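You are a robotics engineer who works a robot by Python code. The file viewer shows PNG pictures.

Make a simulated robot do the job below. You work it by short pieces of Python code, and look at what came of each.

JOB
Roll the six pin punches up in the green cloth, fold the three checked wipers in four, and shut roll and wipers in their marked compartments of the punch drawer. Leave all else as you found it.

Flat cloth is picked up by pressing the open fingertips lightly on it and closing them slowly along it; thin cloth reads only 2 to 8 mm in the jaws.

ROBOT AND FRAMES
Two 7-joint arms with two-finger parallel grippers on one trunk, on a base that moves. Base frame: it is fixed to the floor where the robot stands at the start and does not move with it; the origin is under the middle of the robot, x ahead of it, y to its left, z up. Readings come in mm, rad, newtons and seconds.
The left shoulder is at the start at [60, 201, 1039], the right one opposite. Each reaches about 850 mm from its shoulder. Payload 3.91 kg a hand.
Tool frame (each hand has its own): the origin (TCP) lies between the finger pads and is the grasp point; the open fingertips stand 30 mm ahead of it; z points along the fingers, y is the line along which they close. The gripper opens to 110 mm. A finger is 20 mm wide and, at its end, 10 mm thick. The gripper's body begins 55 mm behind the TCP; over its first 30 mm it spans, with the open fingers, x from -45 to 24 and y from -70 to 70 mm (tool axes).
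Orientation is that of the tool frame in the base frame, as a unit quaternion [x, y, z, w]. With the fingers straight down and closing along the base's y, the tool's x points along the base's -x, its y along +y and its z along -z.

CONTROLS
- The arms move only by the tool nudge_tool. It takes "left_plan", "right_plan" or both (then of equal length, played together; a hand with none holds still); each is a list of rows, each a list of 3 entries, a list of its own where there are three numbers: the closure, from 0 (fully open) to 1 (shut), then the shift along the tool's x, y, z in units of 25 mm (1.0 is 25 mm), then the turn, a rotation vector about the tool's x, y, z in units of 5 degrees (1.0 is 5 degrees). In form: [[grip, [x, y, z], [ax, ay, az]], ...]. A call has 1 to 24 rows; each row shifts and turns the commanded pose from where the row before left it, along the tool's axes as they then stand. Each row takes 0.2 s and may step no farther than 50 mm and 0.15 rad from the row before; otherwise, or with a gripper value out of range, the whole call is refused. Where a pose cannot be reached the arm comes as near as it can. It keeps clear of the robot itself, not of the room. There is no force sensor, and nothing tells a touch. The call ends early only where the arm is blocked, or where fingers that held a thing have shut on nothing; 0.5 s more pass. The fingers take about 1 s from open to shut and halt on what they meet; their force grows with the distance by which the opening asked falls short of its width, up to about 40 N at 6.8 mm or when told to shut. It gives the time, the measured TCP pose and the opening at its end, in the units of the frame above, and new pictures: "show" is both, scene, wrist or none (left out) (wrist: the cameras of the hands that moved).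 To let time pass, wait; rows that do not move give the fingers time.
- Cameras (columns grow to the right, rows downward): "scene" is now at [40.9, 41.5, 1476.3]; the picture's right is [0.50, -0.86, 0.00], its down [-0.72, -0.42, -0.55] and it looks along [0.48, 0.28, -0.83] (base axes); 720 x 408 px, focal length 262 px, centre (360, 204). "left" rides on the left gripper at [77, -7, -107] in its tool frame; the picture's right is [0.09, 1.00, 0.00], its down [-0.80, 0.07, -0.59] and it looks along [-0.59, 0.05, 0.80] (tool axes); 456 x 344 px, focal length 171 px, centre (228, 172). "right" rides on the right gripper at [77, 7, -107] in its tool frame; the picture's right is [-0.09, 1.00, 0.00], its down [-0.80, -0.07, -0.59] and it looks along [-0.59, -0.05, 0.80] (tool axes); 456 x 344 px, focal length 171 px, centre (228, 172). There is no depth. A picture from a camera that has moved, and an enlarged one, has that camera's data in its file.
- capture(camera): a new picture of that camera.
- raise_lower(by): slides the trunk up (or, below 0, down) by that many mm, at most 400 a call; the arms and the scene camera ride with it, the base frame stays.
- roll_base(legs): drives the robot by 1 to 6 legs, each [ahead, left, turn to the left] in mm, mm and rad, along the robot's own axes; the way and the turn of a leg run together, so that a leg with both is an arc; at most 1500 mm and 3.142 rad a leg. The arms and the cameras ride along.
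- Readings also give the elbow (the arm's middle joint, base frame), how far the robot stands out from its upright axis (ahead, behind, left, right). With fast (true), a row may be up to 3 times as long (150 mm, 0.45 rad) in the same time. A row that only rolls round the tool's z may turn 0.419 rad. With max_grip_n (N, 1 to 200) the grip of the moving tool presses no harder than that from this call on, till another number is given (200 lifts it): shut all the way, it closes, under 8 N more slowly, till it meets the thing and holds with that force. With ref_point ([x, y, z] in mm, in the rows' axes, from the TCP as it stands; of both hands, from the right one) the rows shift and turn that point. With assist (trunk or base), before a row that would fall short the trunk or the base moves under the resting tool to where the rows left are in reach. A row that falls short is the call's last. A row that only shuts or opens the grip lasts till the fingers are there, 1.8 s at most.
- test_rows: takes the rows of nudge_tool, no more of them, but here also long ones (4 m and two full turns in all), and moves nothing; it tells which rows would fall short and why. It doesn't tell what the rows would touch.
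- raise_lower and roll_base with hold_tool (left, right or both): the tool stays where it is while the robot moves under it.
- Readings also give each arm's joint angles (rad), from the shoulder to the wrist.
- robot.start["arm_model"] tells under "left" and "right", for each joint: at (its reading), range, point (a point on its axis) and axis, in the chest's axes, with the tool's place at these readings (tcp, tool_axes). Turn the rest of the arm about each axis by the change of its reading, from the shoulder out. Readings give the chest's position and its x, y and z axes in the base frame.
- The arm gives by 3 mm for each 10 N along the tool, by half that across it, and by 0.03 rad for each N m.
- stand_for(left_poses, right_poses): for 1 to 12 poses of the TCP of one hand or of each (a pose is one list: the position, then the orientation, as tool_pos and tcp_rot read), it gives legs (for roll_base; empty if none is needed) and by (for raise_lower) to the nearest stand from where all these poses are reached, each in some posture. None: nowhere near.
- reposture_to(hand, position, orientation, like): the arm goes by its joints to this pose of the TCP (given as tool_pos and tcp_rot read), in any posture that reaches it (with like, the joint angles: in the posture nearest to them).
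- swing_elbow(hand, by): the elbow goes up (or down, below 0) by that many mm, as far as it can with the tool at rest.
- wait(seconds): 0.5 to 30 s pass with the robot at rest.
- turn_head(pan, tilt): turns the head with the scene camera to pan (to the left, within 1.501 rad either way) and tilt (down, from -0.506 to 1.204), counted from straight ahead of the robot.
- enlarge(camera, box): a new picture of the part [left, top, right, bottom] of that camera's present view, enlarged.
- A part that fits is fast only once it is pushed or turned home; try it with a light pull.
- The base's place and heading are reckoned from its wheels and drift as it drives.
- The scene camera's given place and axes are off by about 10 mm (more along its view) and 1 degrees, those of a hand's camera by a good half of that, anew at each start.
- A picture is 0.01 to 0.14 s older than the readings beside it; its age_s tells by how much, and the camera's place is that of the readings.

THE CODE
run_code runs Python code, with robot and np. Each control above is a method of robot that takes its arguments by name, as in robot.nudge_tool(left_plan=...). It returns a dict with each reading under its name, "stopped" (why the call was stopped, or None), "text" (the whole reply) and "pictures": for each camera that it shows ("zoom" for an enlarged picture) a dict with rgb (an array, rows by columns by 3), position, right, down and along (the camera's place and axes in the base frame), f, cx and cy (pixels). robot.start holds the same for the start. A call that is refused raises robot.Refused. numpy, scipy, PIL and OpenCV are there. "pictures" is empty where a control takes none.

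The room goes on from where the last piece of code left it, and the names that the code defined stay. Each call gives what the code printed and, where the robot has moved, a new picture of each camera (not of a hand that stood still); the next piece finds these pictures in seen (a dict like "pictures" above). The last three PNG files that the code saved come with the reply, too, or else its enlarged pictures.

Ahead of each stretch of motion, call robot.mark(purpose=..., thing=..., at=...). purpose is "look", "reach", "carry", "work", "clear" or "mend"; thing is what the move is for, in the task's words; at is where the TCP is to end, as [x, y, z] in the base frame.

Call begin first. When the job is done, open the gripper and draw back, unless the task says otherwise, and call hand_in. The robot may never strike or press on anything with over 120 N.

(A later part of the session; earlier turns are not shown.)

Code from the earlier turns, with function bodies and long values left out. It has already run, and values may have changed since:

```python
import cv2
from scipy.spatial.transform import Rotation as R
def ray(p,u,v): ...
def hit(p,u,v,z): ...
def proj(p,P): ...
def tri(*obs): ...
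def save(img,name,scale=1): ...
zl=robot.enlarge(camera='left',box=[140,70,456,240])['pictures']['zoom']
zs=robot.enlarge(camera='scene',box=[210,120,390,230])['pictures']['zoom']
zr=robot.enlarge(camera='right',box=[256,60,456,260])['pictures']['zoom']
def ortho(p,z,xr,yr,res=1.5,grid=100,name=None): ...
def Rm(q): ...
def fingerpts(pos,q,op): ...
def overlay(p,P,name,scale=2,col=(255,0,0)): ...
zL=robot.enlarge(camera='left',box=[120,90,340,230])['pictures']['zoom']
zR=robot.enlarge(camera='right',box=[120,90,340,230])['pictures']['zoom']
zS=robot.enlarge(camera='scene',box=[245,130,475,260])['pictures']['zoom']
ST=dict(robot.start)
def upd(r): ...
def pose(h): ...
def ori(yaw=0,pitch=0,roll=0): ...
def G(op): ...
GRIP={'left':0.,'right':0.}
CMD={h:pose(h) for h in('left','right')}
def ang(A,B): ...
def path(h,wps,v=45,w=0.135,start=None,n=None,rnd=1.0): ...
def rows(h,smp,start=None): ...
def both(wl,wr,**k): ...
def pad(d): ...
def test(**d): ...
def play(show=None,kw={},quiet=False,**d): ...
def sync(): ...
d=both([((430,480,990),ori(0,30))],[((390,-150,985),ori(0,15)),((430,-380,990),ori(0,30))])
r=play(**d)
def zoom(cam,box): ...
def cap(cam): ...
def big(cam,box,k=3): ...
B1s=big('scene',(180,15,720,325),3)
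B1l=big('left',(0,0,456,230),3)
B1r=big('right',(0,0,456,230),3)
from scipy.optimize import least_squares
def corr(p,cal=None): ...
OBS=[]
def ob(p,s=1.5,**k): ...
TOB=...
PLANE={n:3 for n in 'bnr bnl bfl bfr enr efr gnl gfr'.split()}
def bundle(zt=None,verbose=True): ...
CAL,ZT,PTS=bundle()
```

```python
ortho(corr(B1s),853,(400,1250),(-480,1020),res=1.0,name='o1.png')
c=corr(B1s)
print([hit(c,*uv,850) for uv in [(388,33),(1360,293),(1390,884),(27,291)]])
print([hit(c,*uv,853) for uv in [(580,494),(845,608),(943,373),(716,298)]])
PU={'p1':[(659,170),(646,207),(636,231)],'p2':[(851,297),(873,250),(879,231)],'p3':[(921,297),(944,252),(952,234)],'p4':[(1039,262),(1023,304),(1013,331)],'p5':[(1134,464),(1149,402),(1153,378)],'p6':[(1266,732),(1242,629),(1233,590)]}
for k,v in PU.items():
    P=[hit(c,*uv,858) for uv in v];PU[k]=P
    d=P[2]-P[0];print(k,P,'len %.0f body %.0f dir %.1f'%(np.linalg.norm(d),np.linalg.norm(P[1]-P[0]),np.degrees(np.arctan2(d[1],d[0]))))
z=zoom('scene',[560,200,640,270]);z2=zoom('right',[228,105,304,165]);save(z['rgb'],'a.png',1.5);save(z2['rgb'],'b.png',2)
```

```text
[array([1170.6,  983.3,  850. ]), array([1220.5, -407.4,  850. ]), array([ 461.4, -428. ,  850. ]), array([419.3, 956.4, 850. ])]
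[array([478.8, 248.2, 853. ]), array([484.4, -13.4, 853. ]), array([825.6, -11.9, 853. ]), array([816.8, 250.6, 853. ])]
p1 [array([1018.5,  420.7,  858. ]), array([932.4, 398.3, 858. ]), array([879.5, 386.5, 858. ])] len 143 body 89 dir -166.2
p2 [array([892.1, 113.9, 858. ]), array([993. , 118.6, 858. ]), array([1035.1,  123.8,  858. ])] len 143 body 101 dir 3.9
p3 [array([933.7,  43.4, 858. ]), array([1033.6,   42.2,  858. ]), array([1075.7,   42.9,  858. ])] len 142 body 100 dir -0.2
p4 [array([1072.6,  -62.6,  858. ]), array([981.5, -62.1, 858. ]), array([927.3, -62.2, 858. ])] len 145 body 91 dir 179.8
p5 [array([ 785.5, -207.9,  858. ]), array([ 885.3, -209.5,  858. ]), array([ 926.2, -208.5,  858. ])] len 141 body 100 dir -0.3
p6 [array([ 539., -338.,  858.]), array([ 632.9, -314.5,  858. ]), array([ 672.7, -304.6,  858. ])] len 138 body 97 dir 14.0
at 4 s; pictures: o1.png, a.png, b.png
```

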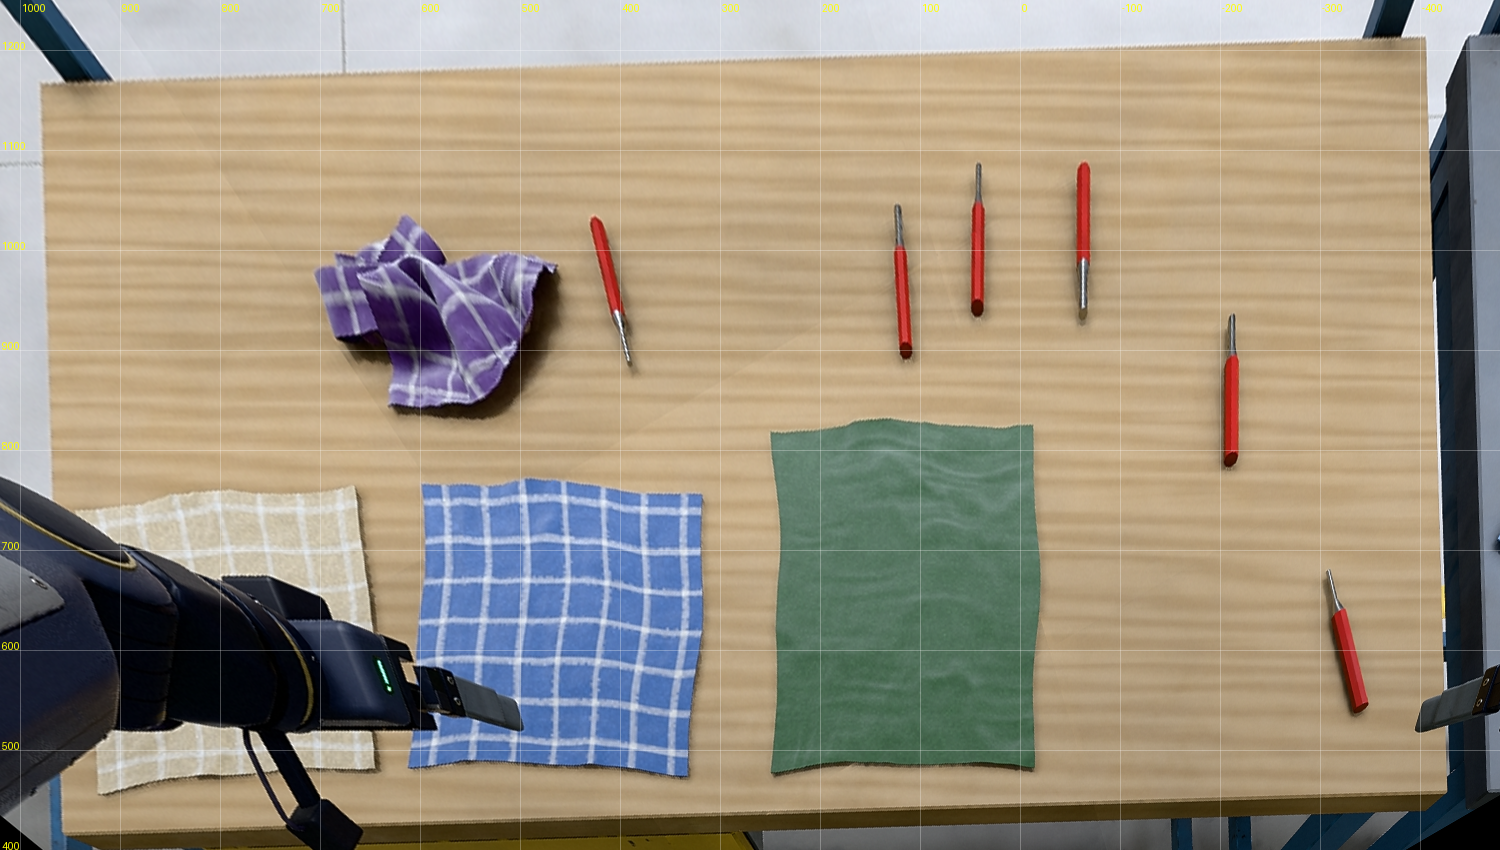

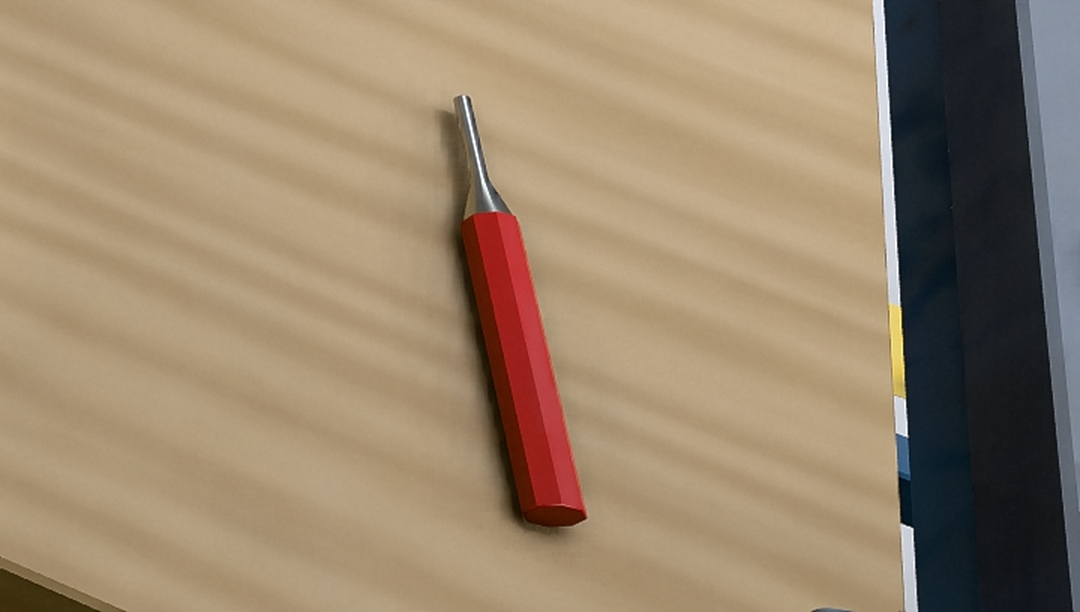

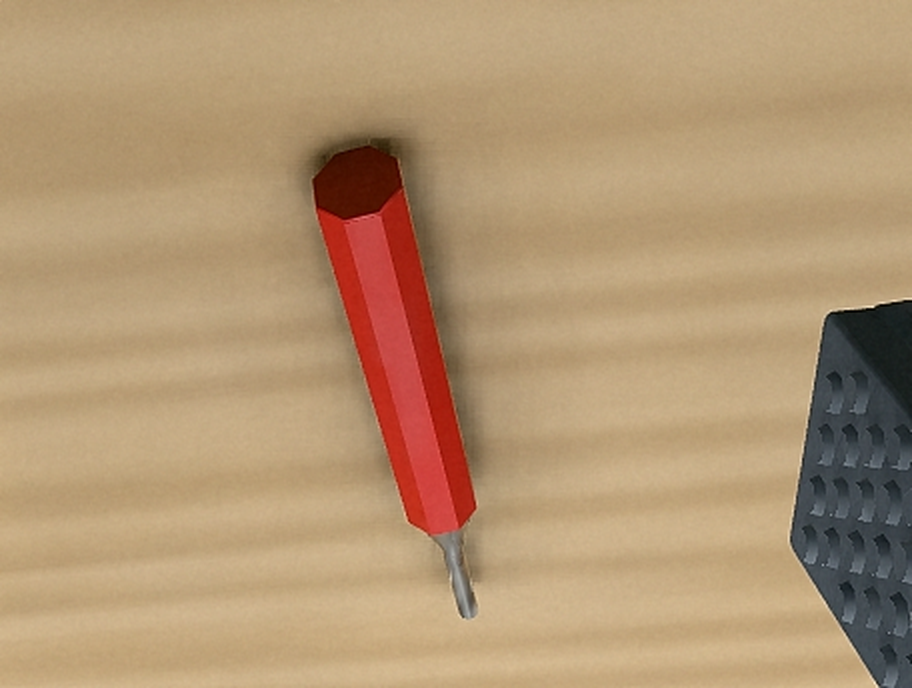

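```python
sc=corr(cap('scene'))
for z in (750,800,850,900):
    print(z,[hit(sc,*uv,z)[:2] for uv in [(335,292),(365,301),(410,324),(450,352),(480,380),(498,402)]])
m=robot.start['arm_model']
pts=[np.array(ST['chest position'])+np.array(m[h]['point'][0])-k*np.array(m[h]['axis'][0])*(1 if h=='left' else -1) for h in('left','right') for k in(-100,-50,0,50,100)]
overlay(sc,np.array(pts),'a.png')
# arm model
def fk(h,q,chest=None,all=False):
    M=m[h];T=np.eye(4);Ps=[]
    for i in range(7):
        a=np.array(M['axis'][i]);p=np.array(M['point'][i]);Ps.append(T[:3,:3]@p+T[:3,3])
        Rr=R.from_rotvec(a/np.linalg.norm(a)*(q[i]-M['at'][i])).as_matrix()
        A=np.eye(4);A[:3,:3]=Rr;A[:3,3]=p-Rr@p;T=T@A
    c=np.array(ST['chest position']) if chest is None else np.array(chest)
    C=np.array(ST['chest axes']).T
    pos=c+C@(T[:3,:3]@np.array(M['tcp'])+T[:3,3]);Rt=C@T[:3,:3]@np.array(M['tool_axes']).T
    return (pos,Rt,[c+C@p for p in Ps]) if all else (pos,Rt)
for h in('left','right'):
    p,Rt=fk(h,ST[h+'_joint angles']);print(p,pose(h)[0],np.degrees(ang(Rt,pose(h)[1])))
def ik(h,pos,Rt,q0,chest=None):
    lo,hi=np.array(m[h]['range']).T;q0=np.clip(q0,lo+.02,hi-.02)
    def f(q):
        p,Rr=fk(h,q,chest);return np.r_[p-pos,300*R.from_matrix(Rr.T@Rt).as_rotvec(),2*(q-q0)]
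    s=least_squares(f,q0,bounds=(lo+.01,hi-.01));return s.x,np.linalg.norm(s.fun[:6])
def iktrack(h,smp,chest=None,q=None,pr=True):
    q=np.array(ST[h+'_joint angles']) if q is None else q;lo,hi=np.array(m[h]['range']).T;worst=0;mm=9
    for p,Rt,*_ in smp:
        q,e=ik(h,p,Rt,q,chest);worst=max(worst,e);mm=min(mm,np.min(np.minimum(q-lo,hi-q)))
    if pr: print(h,'q',np.round(q,2).tolist(),'err %.1f margin %.2f'%(worst,mm),'elbow',fk(h,q,chest,True)[2][3])
    return q
```

```text
750 [array([174.7, 191. ]), array([194.4, 112.3]), array([202.8,  -9.8]), array([ 194.6, -115. ]), array([ 176.1, -190.8]), array([ 156.9, -235.1])]
800 [array([165.6, 180.6]), array([183.9, 107.5]), array([191.6,  -5.8]), array([ 184. , -103.4]), array([ 166.9, -173.8]), array([ 149. , -214.9])]
850 [array([156.4, 170.2]), array([173.3, 102.8]), array([180.4,  -1.8]), array([173.4, -91.8]), array([ 157.6, -156.8]), array([ 141.1, -194.7])]
900 [array([147.2, 159.8]), array([162.7,  98. ]), array([169.2,   2.2]), array([162.8, -80.3]), array([ 148.3, -139.8]), array([ 133.2, -174.5])]
[427.3 479.4 992.9] [429.  479.6 991. ] 0.23637753338848594
[ 427.2 -380.9  989.8] [ 428.8 -380.2  989.6] 0.2177980127450837
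at 4 s; pictures: a.png
```

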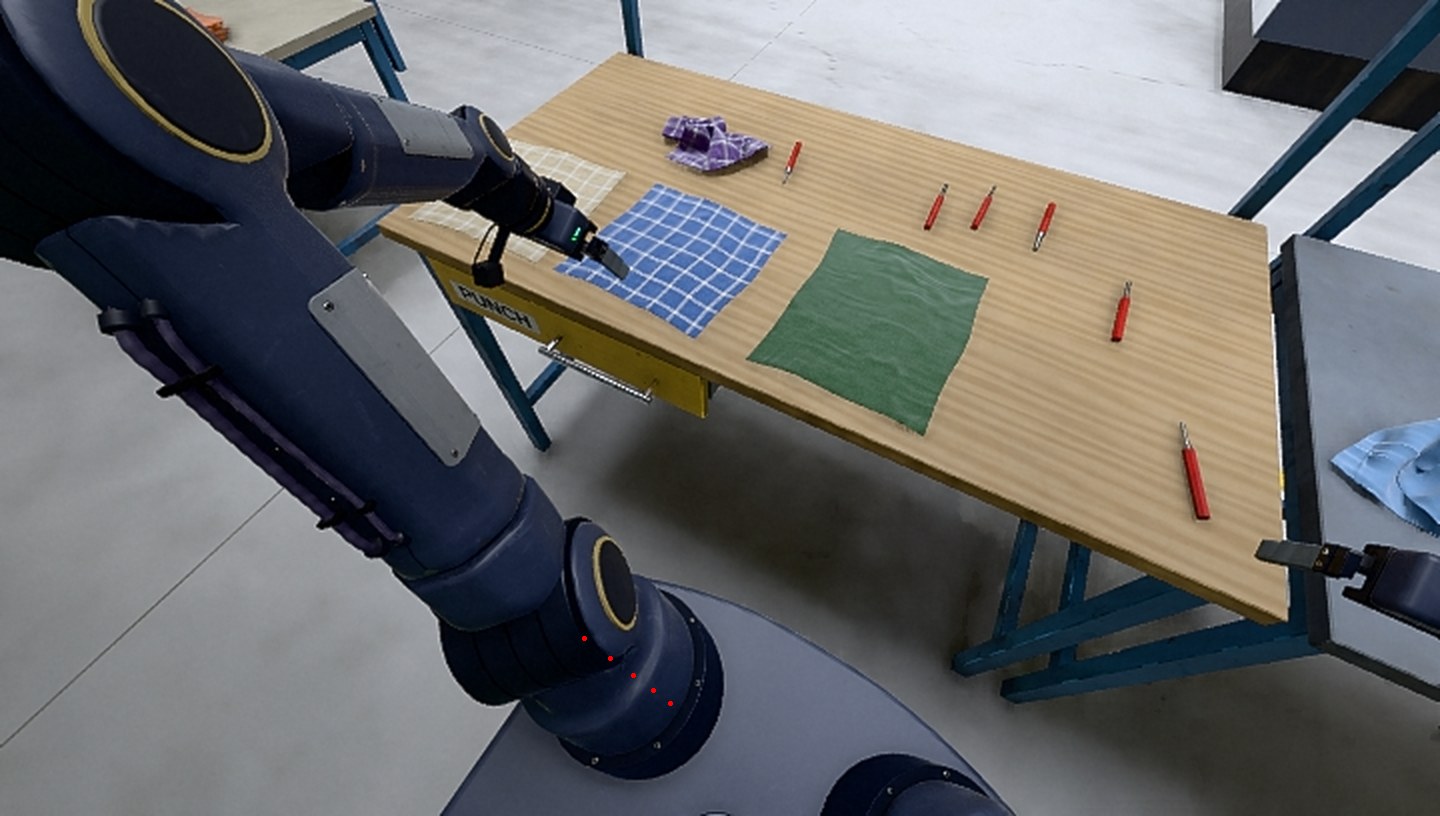

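```python
robot.mark(purpose='reach',thing='pin punches',at=[660,-290,990])
r=upd(robot.roll_base(legs=[[228,90,0]]));print(r['text'])
r=upd(robot.turn_head(pan=0.0,tilt=1.0));sync()
B2s=big('scene',(90,40,630,340),3);save(B2s['rgb'],'a.png')
ortho(corr(B2s),853,(400,1250),(-480,1020),res=1.0,name='o1.png')
```

```text
time: 5.7
left_tool_pos: [654.3, 567.0, 990.8]
left_tcp_rot: [-0.001, 0.966, -0.001, 0.257]
left_opening: 110.0
left_joint angles: [0.754, 0.157, 0.08, 1.792, 0.127, 0.581, -0.857]
left_elbow: [324.0, 437.0, 1340.0]
right_tool_pos: [655.5, -292.7, 989.4]
right_tcp_rot: [0.0, 0.966, 0.002, 0.257]
right_opening: 110.0
right_joint angles: [0.173, 0.07, -0.279, 2.021, -0.075, 0.44, -0.48]
right_elbow: [309.0, -234.0, 1354.0]
trunk travel left (down, up): [-483.0, 107.0]
robot x, y, heading: [224.6, 85.5, -0.001]
stands out: [450.0, 290.0, 550.0, 450.0]
chest position: [226.8, 87.4, 1038.3]
chest axes: [[1.0, 0.0015, -0.0014], [-0.0015, 1.0, -0.0003], [0.0014, 0.0003, 1.0]]
head pan, tilt: [0.527, 0.981]
at 7 s; pictures: scene, right, left, a.png, o1.png
```

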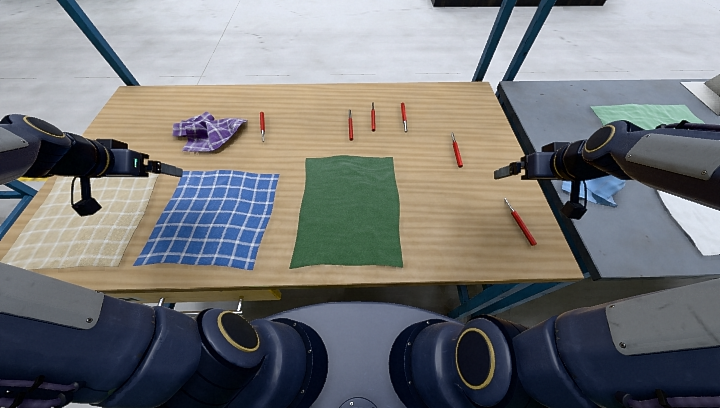

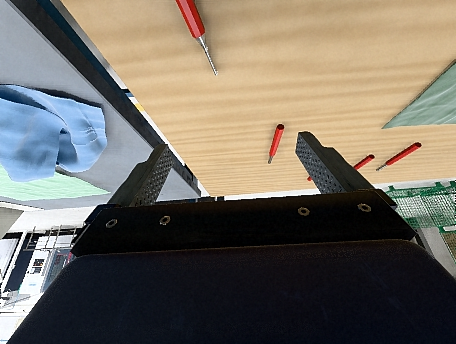

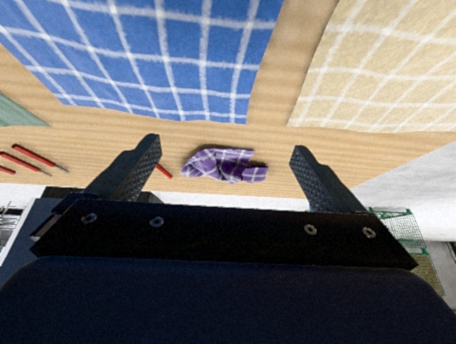

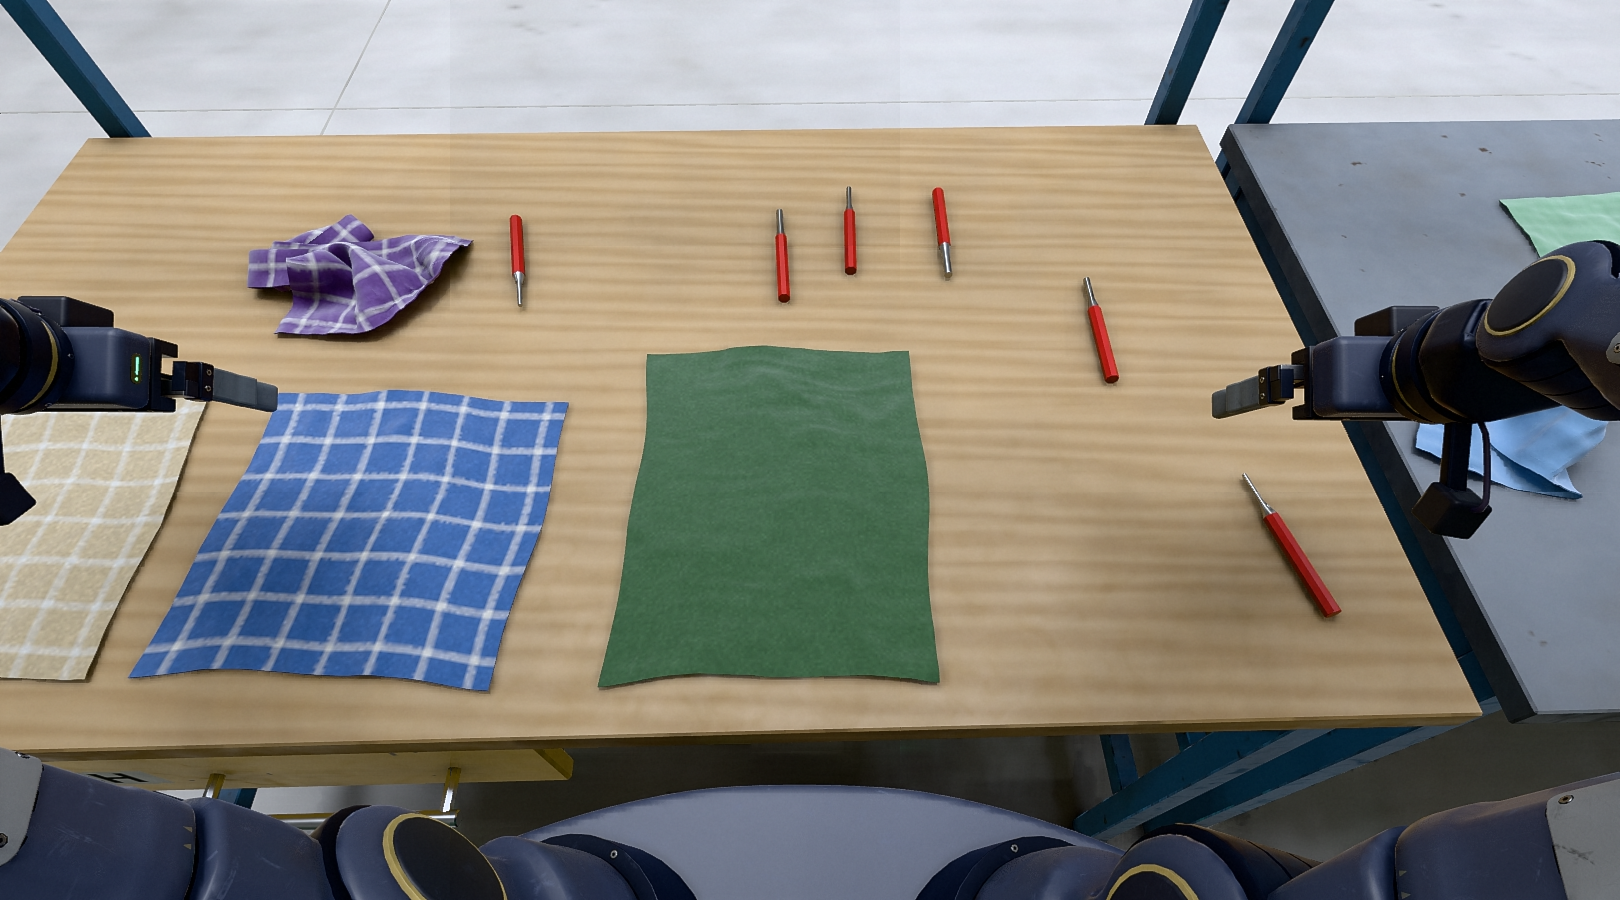

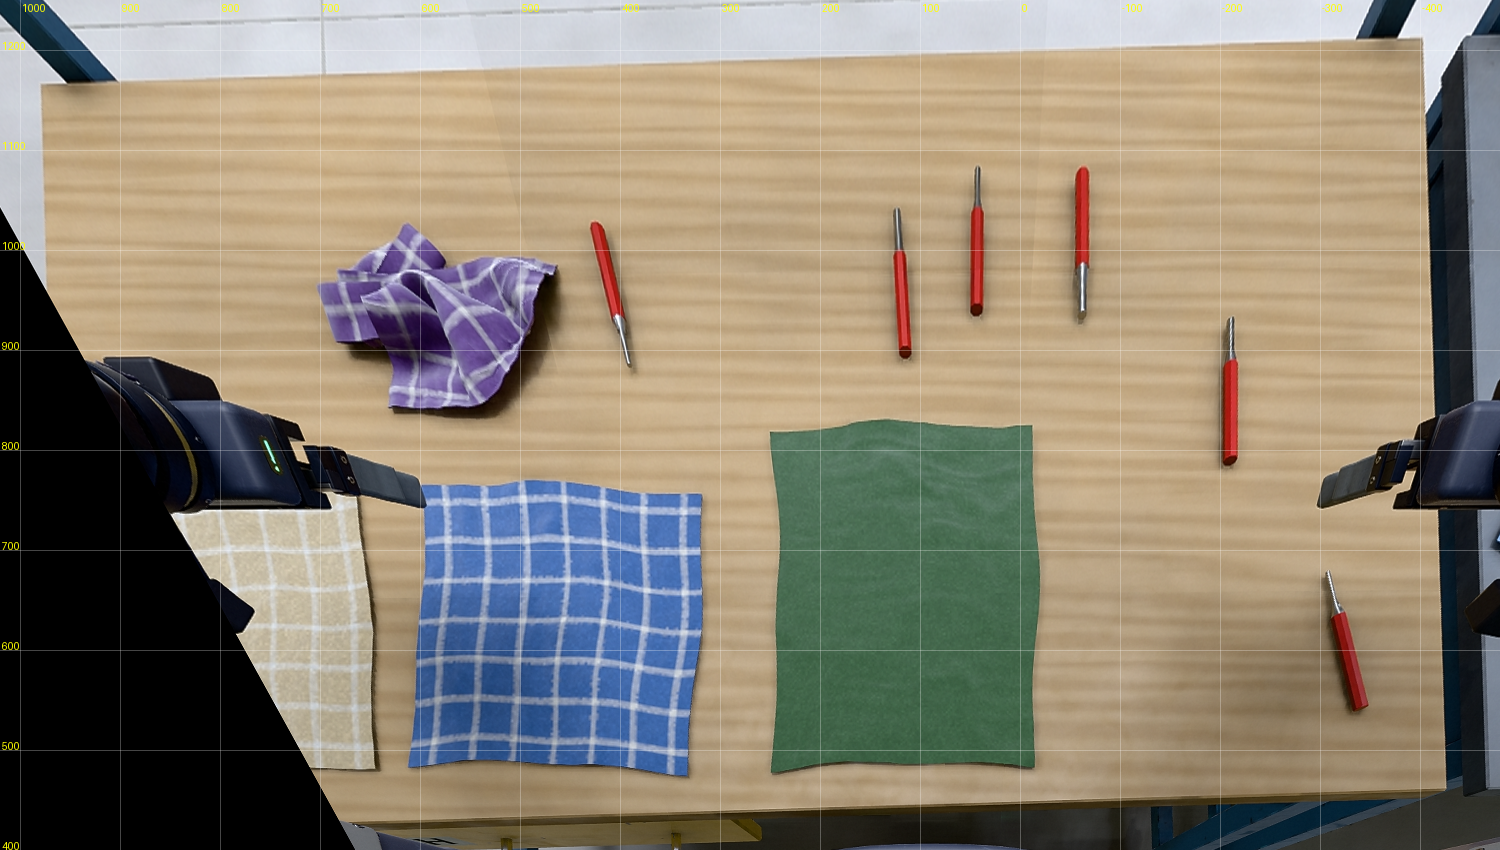

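```python
ob(B2s,bnr=(489,690),bnl=(129,677),bfr=(568,403),enr=(85,679),gnl=(599,686),gfr=(909,351),p6t=(1245,475),p6b=(1332,612),p5t=(1087,279),p5b=(1112,379),p4t=(949,275),p1t=(521,304),p1b=(516,218),p2b=(784,298),tnr=(1480,713),gfl=(647,354),gnr=(939,682),tfl=(89,139),tfr=(1196,125))
ob(B1s,gfl=(716,298),gnr=(845,608),tfl=(388,33),tfr=(1360,293))
PLANE.update(gfl=3,gnr=3,tfl=-1,tfr=-1)
TOB+=[(B2s,'left',(0,-63,30),(276,398),3),(B2s,'right',(0,63,30),(1213,405),3)]
CAL,ZT,PTS=bundle()
c=corr(B2s)
PU={'p1':[(516,218),(521,304)],'p2':[(784,298),(780,210)],'p3':[(851,271),(849,188)],'p4':[(938,190),(949,275)],'p5':[(1112,379),(1087,279)],'p6':[(1332,612),(1245,475)]}
PG={}
for k,v in PU.items():
    P=[hit(c,*uv,856) for uv in v];d=P[1]-P[0];L=np.linalg.norm(d);d/=L;mid=(P[0]+P[1])/2
    yaw=np.degrees(np.arctan2(d[1],d[0]));PG[k]=(mid-d*18,yaw)
    print(k,P,'len %.0f dir %.1f'%(L,yaw),PG[k][0])
def tcp_for(pt,Rt,tp): return np.array(pt,float)-Rt@np.array(tp,float)
def low(Rt,op=0):
    """lowest fingertip corner in the tool frame"""
    C=np.array([[x,y,30] for x in(-10,10) for y in(-op/2-10,op/2+10)]);return (C@Rt.T)[:,2].min()
def tipat(x,y,z,Rt,tx=8):
    p=np.array([x,y,0.])-Rt@np.array([tx,0,30.]);p[2]=z-low(Rt);return p
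for h,k,pit in(('right','p6',10),('right','p5',25),('right','p3',30),('right','p4',30),('left','p1',30),('left','p2',30)):
    g,yaw=PG[k];yaw=(yaw+90)%180-90;Rt=ori(yaw,pit);p=tipat(g[0],g[1],852,Rt,5)
    print(k,p);q=iktrack(h,path(h,[(p,Rt)]))
    R2=ori(90 if h=='right' else -90,pit);p2=tipat(700,119,855,R2,5)
    iktrack(h,path(h,[(p2,R2)],start=(p,Rt,0)),q=q)
```

```text
scene [-0.1, 9.32, 29.99, -0.4, 0.21, -0.2] sd [1.5 1.4 1.1 0.1 0.1 0.1]
left [0.34, 0.46, 10.35, 0.49, 0.05, 0.21] sd [0.8 0.9 1.  0.2 0.1 0.1]
right [-4.66, 3.31, 3.26, -0.02, -0.31, 0.38] sd [0.9 1.1 1.5 0.2 0.2 0.2]
table 849.3985340356779 1.2753416362762264 finger [1.3 0.4] rms 0.501127979148494
p1 [array([1019.6,  421.9,  856. ]), array([883.9, 388.9, 856. ])] len 140 dir -166.3 [969.2 409.7 856. ]
p2 [array([895.6, 115. , 856. ]), array([1037. ,  122.8,  856. ])] len 142 dir 3.2 [948.3 117.9 856. ]
p3 [array([937.2,  43.6, 856. ]), array([1077.5,   42.8,  856. ])] len 140 dir -0.3 [989.3  43.3 856. ]
p4 [array([1075.1,  -61.6,  856. ]), array([932.2, -61.7, 856. ])] len 143 dir -180.0 [1021.6  -61.7  856. ]
p5 [array([ 788. , -208.4,  856. ]), array([ 927.6, -209.5,  856. ])] len 140 dir -0.5 [ 839.8 -208.8  856. ]
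p6 [array([ 543. , -338.1,  856. ]), array([ 676.2, -306.1,  856. ])] len 137 dir 13.5 [ 592.1 -326.3  856. ]
p6 [ 591.8 -326.4  883.3]
right q [0.34, 0.3, -0.31, 2.0, -0.1, 0.54, -0.81] err 0.0 margin 0.63 elbow [ 379.7 -257.8 1329.9]
right q [-0.38, 0.88, 0.11, 1.56, -0.34, 0.81, -0.87] err 0.0 margin 0.57 elbow [ 527.1  -98.4 1273.9]
p5 [ 831.6 -208.7  883.4]
right q [-0.05, 0.74, -0.32, 1.53, -0.1, 0.41, -0.12] err 0.0 margin 0.66 elbow [ 512.7 -190.6 1276.7]
right q [-0.08, 0.85, 0.36, 1.66, -0.31, 0.65, -1.01] err 0.0 margin 0.91 elbow [ 539.4 -172.2 1253.8]
p3 [978.7  43.4 883. ]
right q [-0.37, 1.32, -0.37, 0.68, -0.17, 0.75, 0.37] err 0.0 margin 0.64 elbow [ 589.7  -31.2 1158.6]
right q [0.06, 0.88, 0.5, 1.69, -0.36, 0.62, -1.01] err 0.0 margin 0.75 elbow [ 545.5 -204.2 1234.9]
p4 [1010.9  -61.7  883. ]
right q [-0.17, 1.32, -0.32, 0.55, -0.11, 0.8, 0.13] err 0.0 margin 0.51 elbow [ 607.5  -91.5 1137.4]
right q [0.03, 0.87, 0.44, 1.69, -0.29, 0.61, -1.07] err 0.0 margin 0.64 elbow [ 542.8 -196.4 1241.6]
p1 [958.9 407.2 883. ]
left q [0.01, 1.06, -0.32, 0.92, -0.17, 0.61, 0.17] err 0.0 margin 0.88 elbow [ 579.3  346.4 1193.3]
left q [0.25, 0.82, 0.56, 1.74, -0.37, 0.67, -1.14] err 0.0 margin 0.91 elbow [ 523.7  424.8 1234.3]
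p2 [937.7 117.4 883. ]
left q [-0.45, 1.21, -0.34, 0.95, -0.32, 0.64, 0.57] err 0.0 margin 0.80 elbow [ 569.1  198.7 1198. ]
left q [0.31, 0.85, 0.65, 1.74, -0.48, 0.7, -1.05] err 0.0 margin 0.89 elbow [ 526.3  438.  1221. ]
at 7 s; pictures: none, as the robot has not moved
```

```python
def pgrasp(k,pit,z=852):
    g,yaw=PG[k];yaw=(yaw+90)%180-90;Rt=ori(yaw,pit);return tipat(g[0],g[1],z,Rt,5 if pit else 0),Rt
Z=np.array([0,0,1.])
pL,RL=pgrasp('p2',30);pR,RR=pgrasp('p6',20)
robot.mark(purpose='reach',thing='pin punches',at=list(pL))
d=both([(pL+[-25,25,85],RL,G(40)),(pL+30*Z,None)],[(pR+70*Z,RR,G(40)),(pR+30*Z,None)])
test(**d);r=play(**d)
a=big('left',(114,50,342,222),4);b=big('right',(114,50,342,222),4)
def lanes(k):
    g,yaw=PG[k];u=np.array([np.cos(np.radians(yaw)),np.sin(np.radians(yaw)),0]);return np.array([g+u*s for s in(-52,0,40,88)])
overlay(corr(a),lanes('p2'),'a.png',1,(0,255,0));overlay(corr(b),lanes('p6'),'b.png',1,(0,255,0))
```

```text
14 rows; every row is in reach
left t 10.8 at [937.7 116.3 912.7] err [ 0.  -1.1 -0.3] ang 0.3 open 40.2
right t 10.8 at [ 587.7 -328.5  913.5] err [ 1.  -0.9 -0.1] ang 0.2 open 40.0
at 11 s; pictures: scene, right, left, a.png, b.png
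```

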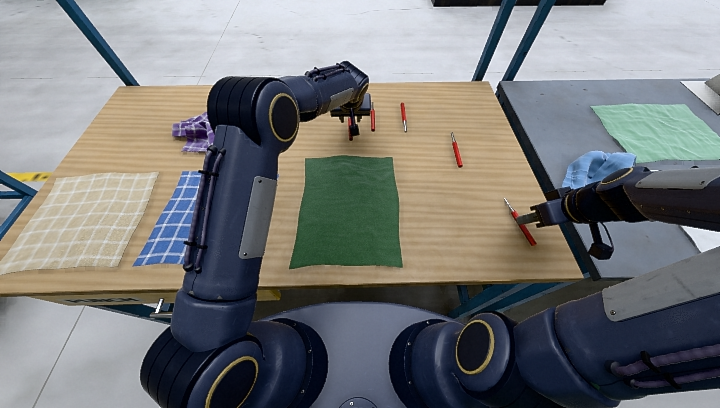

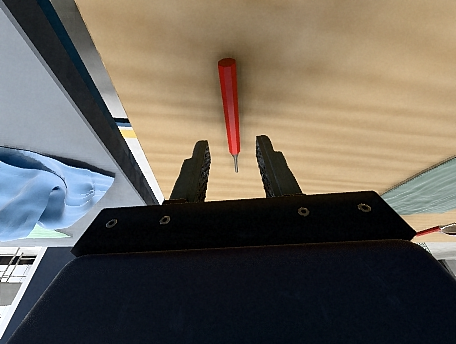

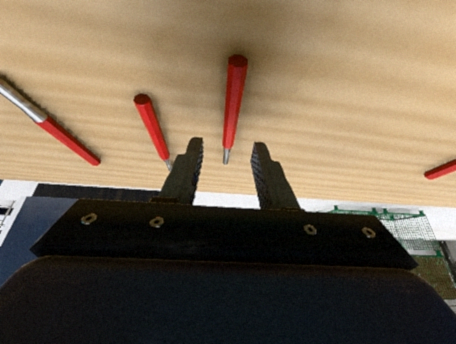

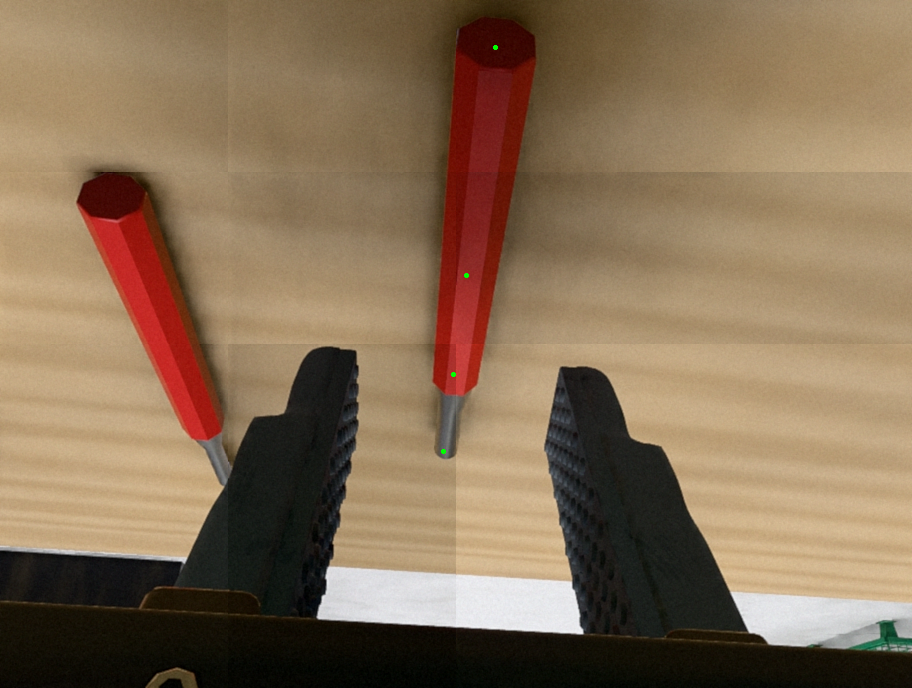

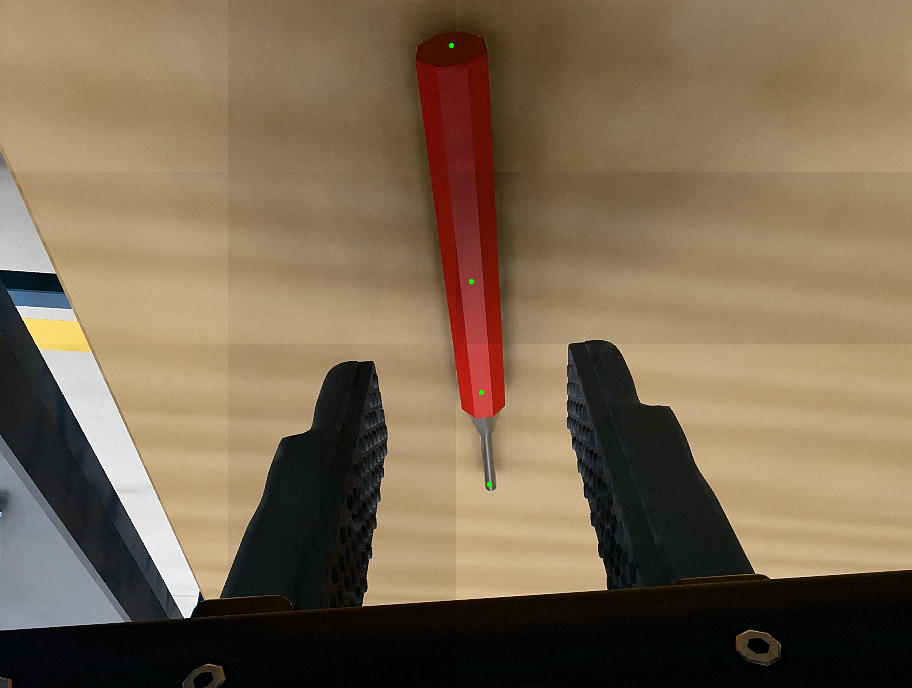

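```python
def hold(smp,g,n=1): return smp+[(smp[-1][0],smp[-1][1],g)]*n
d=both([(pL,RL,G(30))],[(pR,RR,G(30))],v=20)
d={h:hold(s,1.0) for h,s in d.items()}
r=play(**d)
print(r['text'])
a=big('left',(114,50,342,222),4);b=big('right',(114,50,342,222),4)
overlay(corr(a),lanes('p2'),'a.png',1,(0,255,0));overlay(corr(b),lanes('p6'),'b.png',1,(0,255,0))
```

```text
left t 12.5 at [937.7 117.2 882.6] err [ 0.  -0.2 -0.4] ang 0.1 open 11.8
right t 12.5 at [ 587.6 -328.7  883.7] err [ 0.9 -1.1  0.1] ang 0.2 open 11.8
time: 12.5
left_tool_pos: [937.7, 117.2, 882.6]
left_tcp_rot: [-0.027, 0.966, 0.006, 0.259]
left_opening: 11.8
left_joint angles: [-0.382, 1.182, -0.169, 0.965, -0.555, 0.667, 0.691]
left_elbow: [575.0, 223.0, 1199.0]
right_tool_pos: [587.6, -328.7, 883.7]
right_tcp_rot: [-0.116, 0.978, 0.022, 0.172]
right_opening: 11.8
right_joint angles: [0.476, 0.246, -0.279, 2.082, 0.276, 0.408, -1.258]
right_elbow: [359.0, -262.0, 1334.0]
left joints allow a turn about the tool's z of: [3.84, -2.967]
right joints allow a turn about the tool's z of: [5.061, -2.967]
trunk travel left (down, up): [-483.0, 107.0]
robot x, y, heading: [224.6, 85.6, -0.001]
stands out: [740.0, 290.0, 290.0, 490.0]
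chest position: [227.6, 86.0, 1038.3]
chest axes: [[1.0, 0.0015, -0.0021], [-0.0015, 1.0, 0.001], [0.0021, -0.001, 1.0]]
head pan, tilt: [0.002, 1.0]
at 13 s; pictures: scene, right, left, a.png, b.png
```

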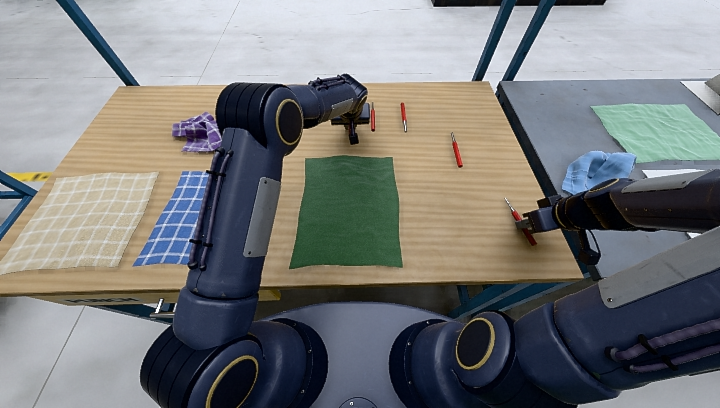

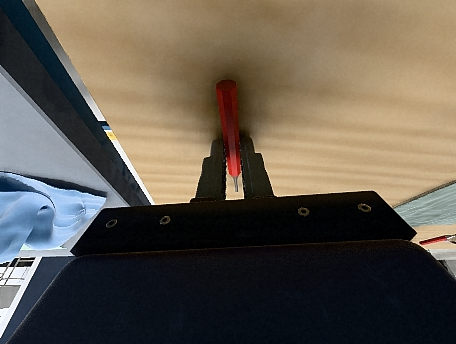

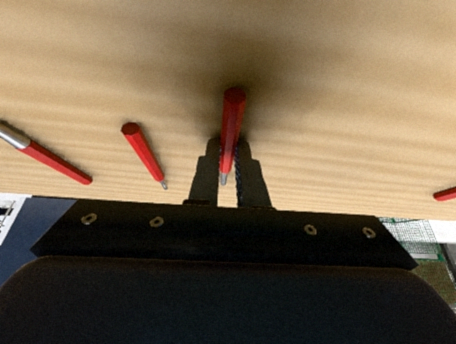

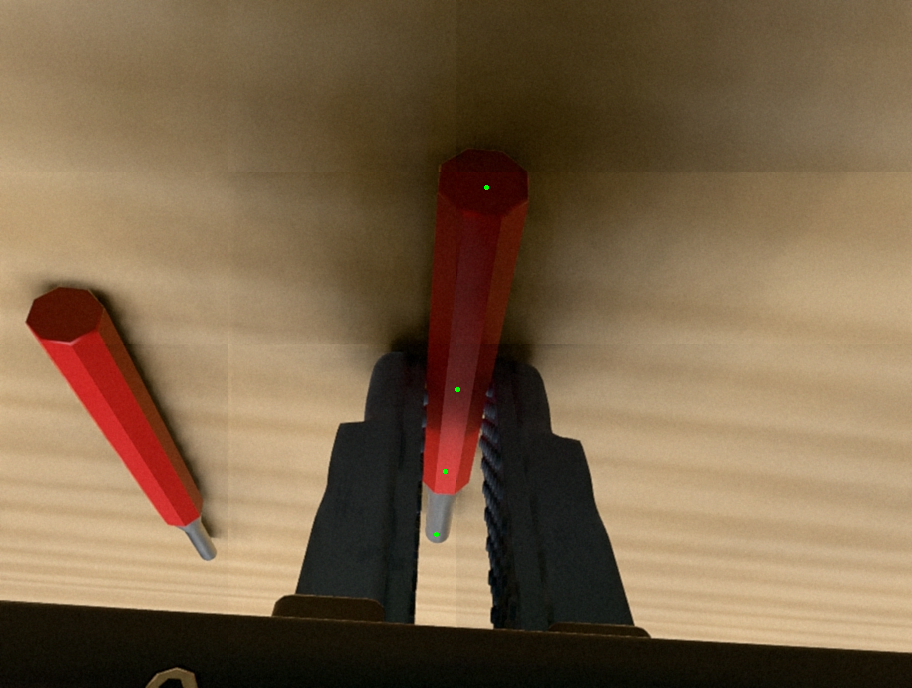

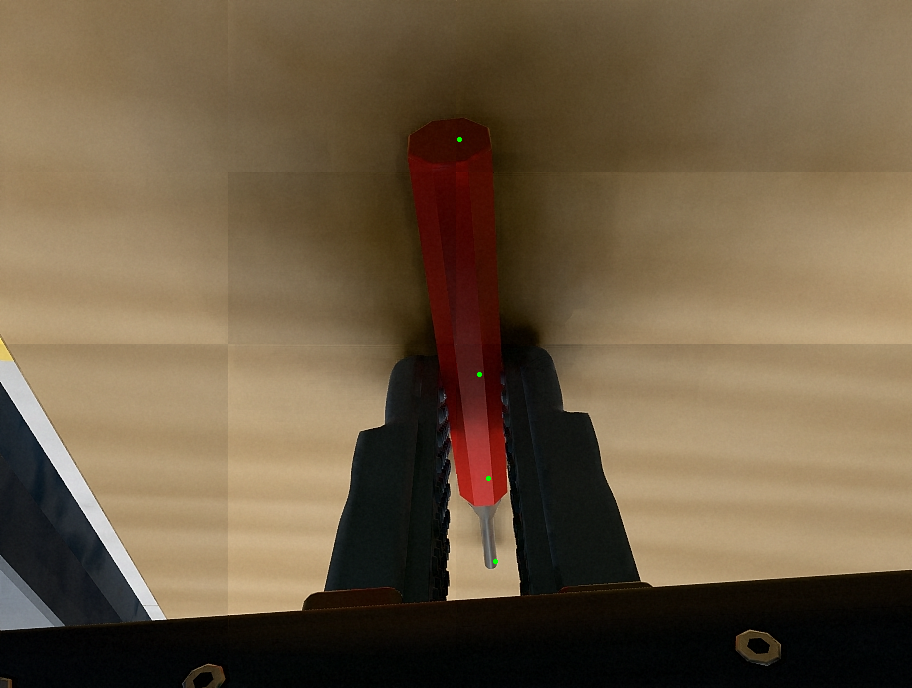

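```python
LANE=[737.5,712.5,687.5,662.5]
def pplace(h,x,y,pit,z=856):
    Rt=ori(90 if h=='right' else -90,pit);return tipat(x,y,z,Rt,5),Rt
qL,QL=pplace('left',LANE[0],123,30);qR,QR=pplace('right',LANE[1],115,20)
robot.mark(purpose='carry',thing='pin punches',at=list(qL))
d=both([(pL+35*Z,None),(qL+45*Z+[15,0,0],QL),(qL+15*Z,None),(qL,None,None,10)],[(pR+45*Z,None),(qR+[0,-230,70],QR)])
test(**d);r=play(**d)
a=big('left',(114,50,342,222),4);save(a['rgb'],'a.png')
b=big('scene',(260,130,460,290),5);save(b['rgb'],'b.png')
```

```text
17 rows; every row is in reach
left t 17.0 at [737.5 133.6 887.2] err [ 0.  -0.1  0.2] ang 0.2 open 11.8
right t 17.0 at [ 713.4 -121.8  958.1] err [ 0.9 -1.2  0.5] ang 0.4 open 11.8
at 17 s; pictures: scene, right, left, a.png, b.png
```

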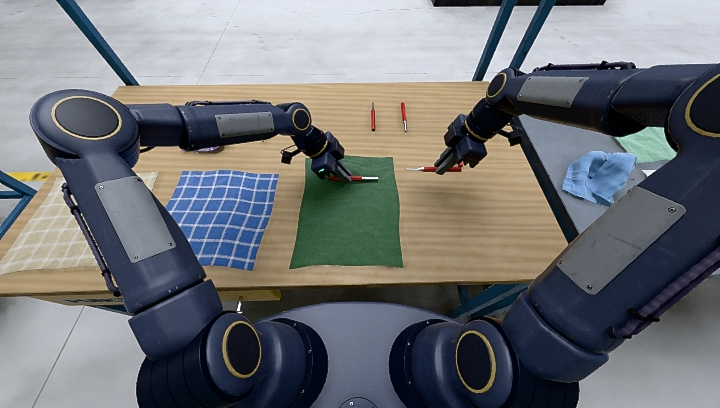

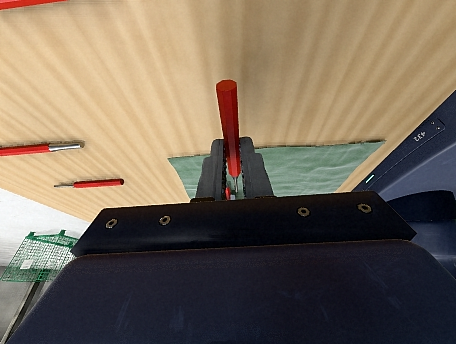

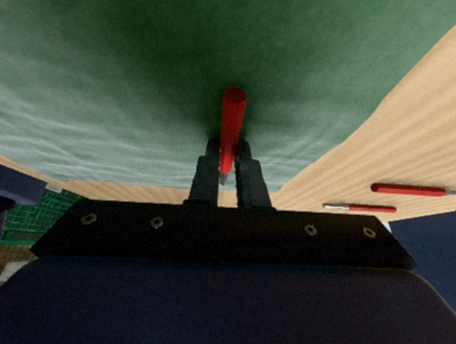

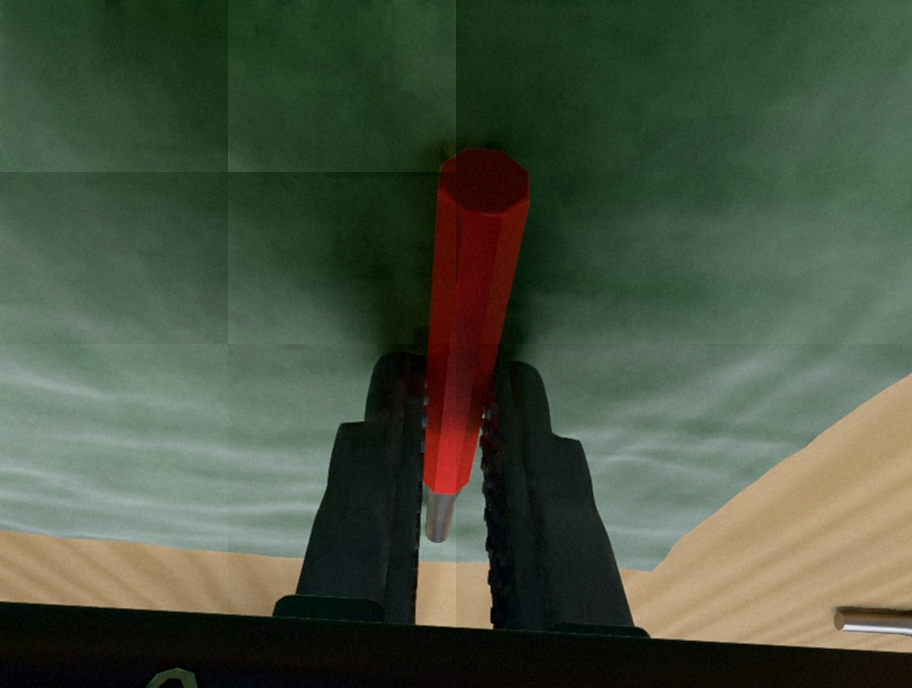

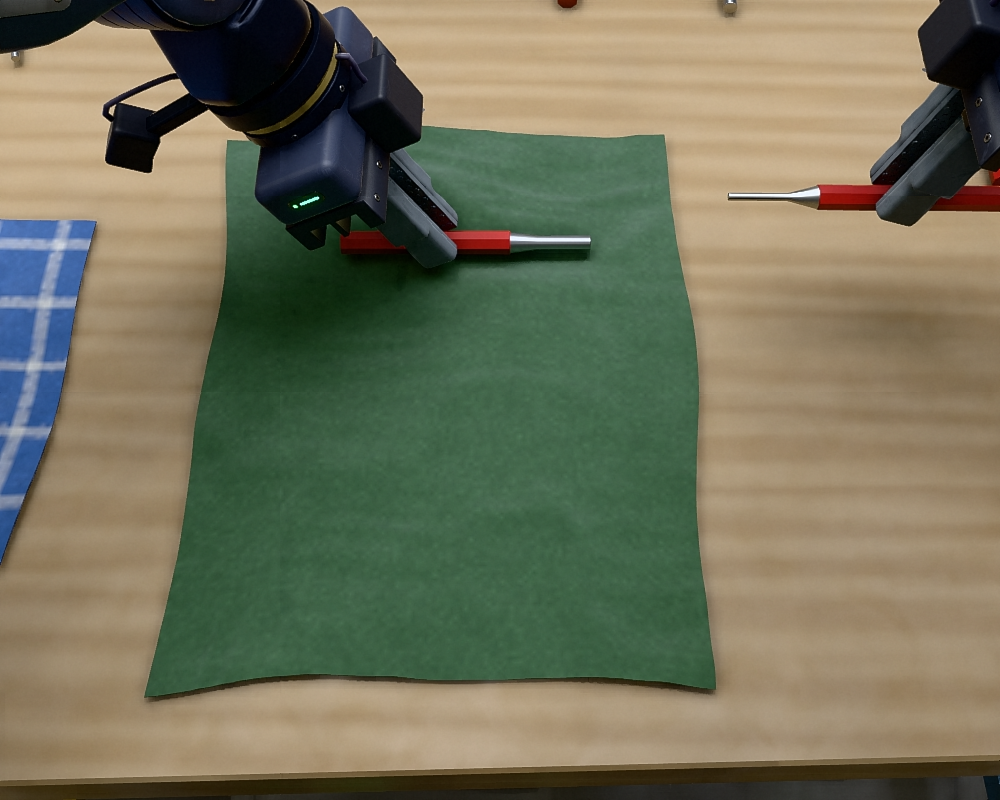

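```python
def still(h,n,g=None): return [(CMD[h][0],CMD[h][1],GRIP[h] if g is None else g)]*n
def last(s): return s[-1]
def seq(h,*parts):
    """parts: ('g',grip,n) | ('w',n) | ('p',wps,kwargs)"""
    out=[];cur=(CMD[h][0],CMD[h][1],GRIP[h])
    for p in parts:
        if p[0]=='g': cur=(cur[0],cur[1],p[1]);out+=[cur]*(p[2] if len(p)>2 else 1)
        elif p[0]=='w': out+=[cur]*p[1]
        else: out+=path(h,p[1],start=cur,**(p[2] if len(p)>2 else {}));cur=out[-1]
    return out
pL,RL=pgrasp('p1',30)
robot.mark(purpose='carry',thing='pin punches',at=list(qR))
L=seq('left',('g',G(19)),('p',[(qL+[0,8,35],None,None,25),(qL+[60,120,70],None,G(36)),(pL+[-15,-5,50],RL),(pL+15*Z,None),(pL,None,G(28),12)]))
Rr=seq('right',('w',6),('p',[(qR+[0,-25,45],None),(qR+15*Z,None),(qR,None,None,8)],dict(v=35)))
d=pad(dict(left=L,right=Rr));d['left']=hold(d['left'],1.0);d['right']=hold(d['right'],G(18))
test(**d);r=play(**d)
b=big('scene',(260,130,460,290),5);save(b['rgb'],'b.png')
```

```text
23 rows; every row is in reach
left t 23.3 at [959.8 407.3 882.4] err [ 0.9  0.1 -0.6] ang 0.2 open 11.8
right t 23.3 at [712.9 109.1 887.9] err [ 0.4 -0.3  0.3] ang 0.1 open 17.8
at 23 s; pictures: scene, right, left, b.png
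```

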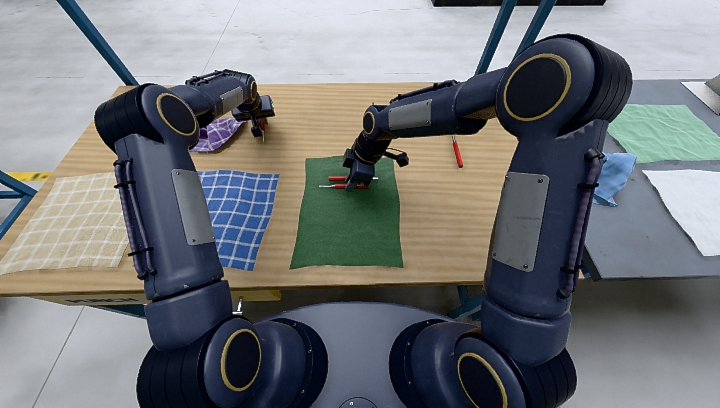

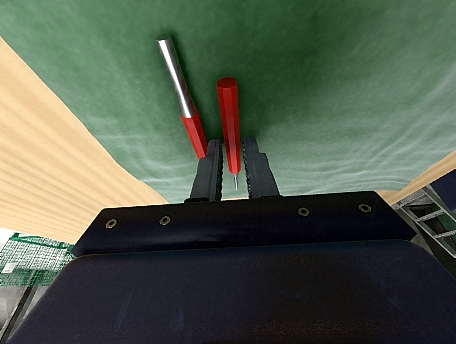

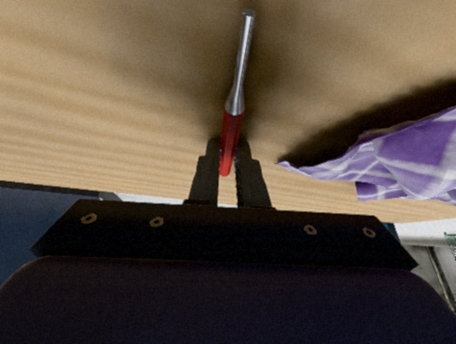

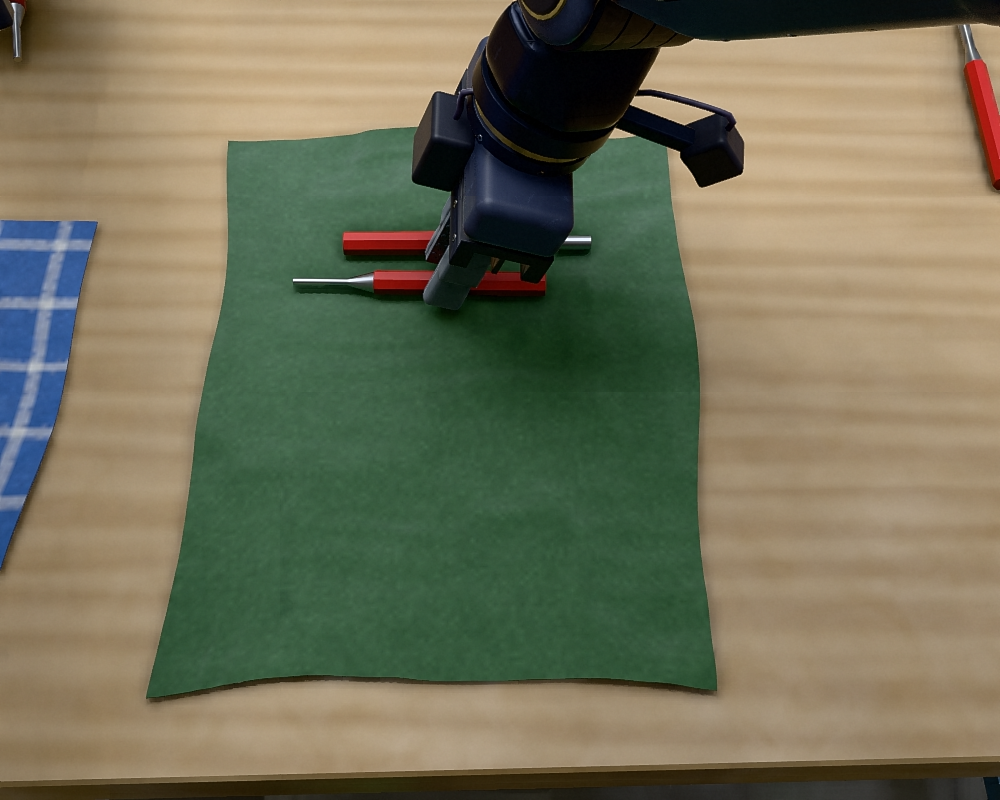

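```python
q0=qR.copy()
qL,QL=pplace('left',LANE[2],115,30);pR,RR=pgrasp('p5',20)
robot.mark(purpose='carry',thing='pin punches',at=list(qL))
L=seq('left',('p',[(pL+[-8,-3,45],None),(qL+[25,70,60],QL),(qL+[0,5,35],None,None,35),(qL+12*Z,None,None,25),(qL,None,None,8)],dict(v=35)))
Rr=seq('right',('p',[(q0+[0,-6,35],None,None,25),(q0+[30,-120,65],None,G(36)),(pR+[-10,10,45],RR),(pR+15*Z,None),(pR,None,G(28),12)]))
d=pad(dict(left=L,right=Rr));d['right']=hold(d['right'],1.0);d['left']=hold(d['left'],G(18))
test(**d);r=play(**d)
b=big('scene',(260,130,460,290),5);save(b['rgb'],'b.png')
```

```text
22 rows; every row is in reach
left t 28.6 at [688.5 125.5 887.2] err [ 1.  -0.2  0.2] ang 0.3 open 17.8
right t 28.6 at [ 834.8 -209.   884.6] err [ 0.6 -0.2  1. ] ang 0.2 open 11.8
at 29 s; pictures: scene, right, left, b.png
```

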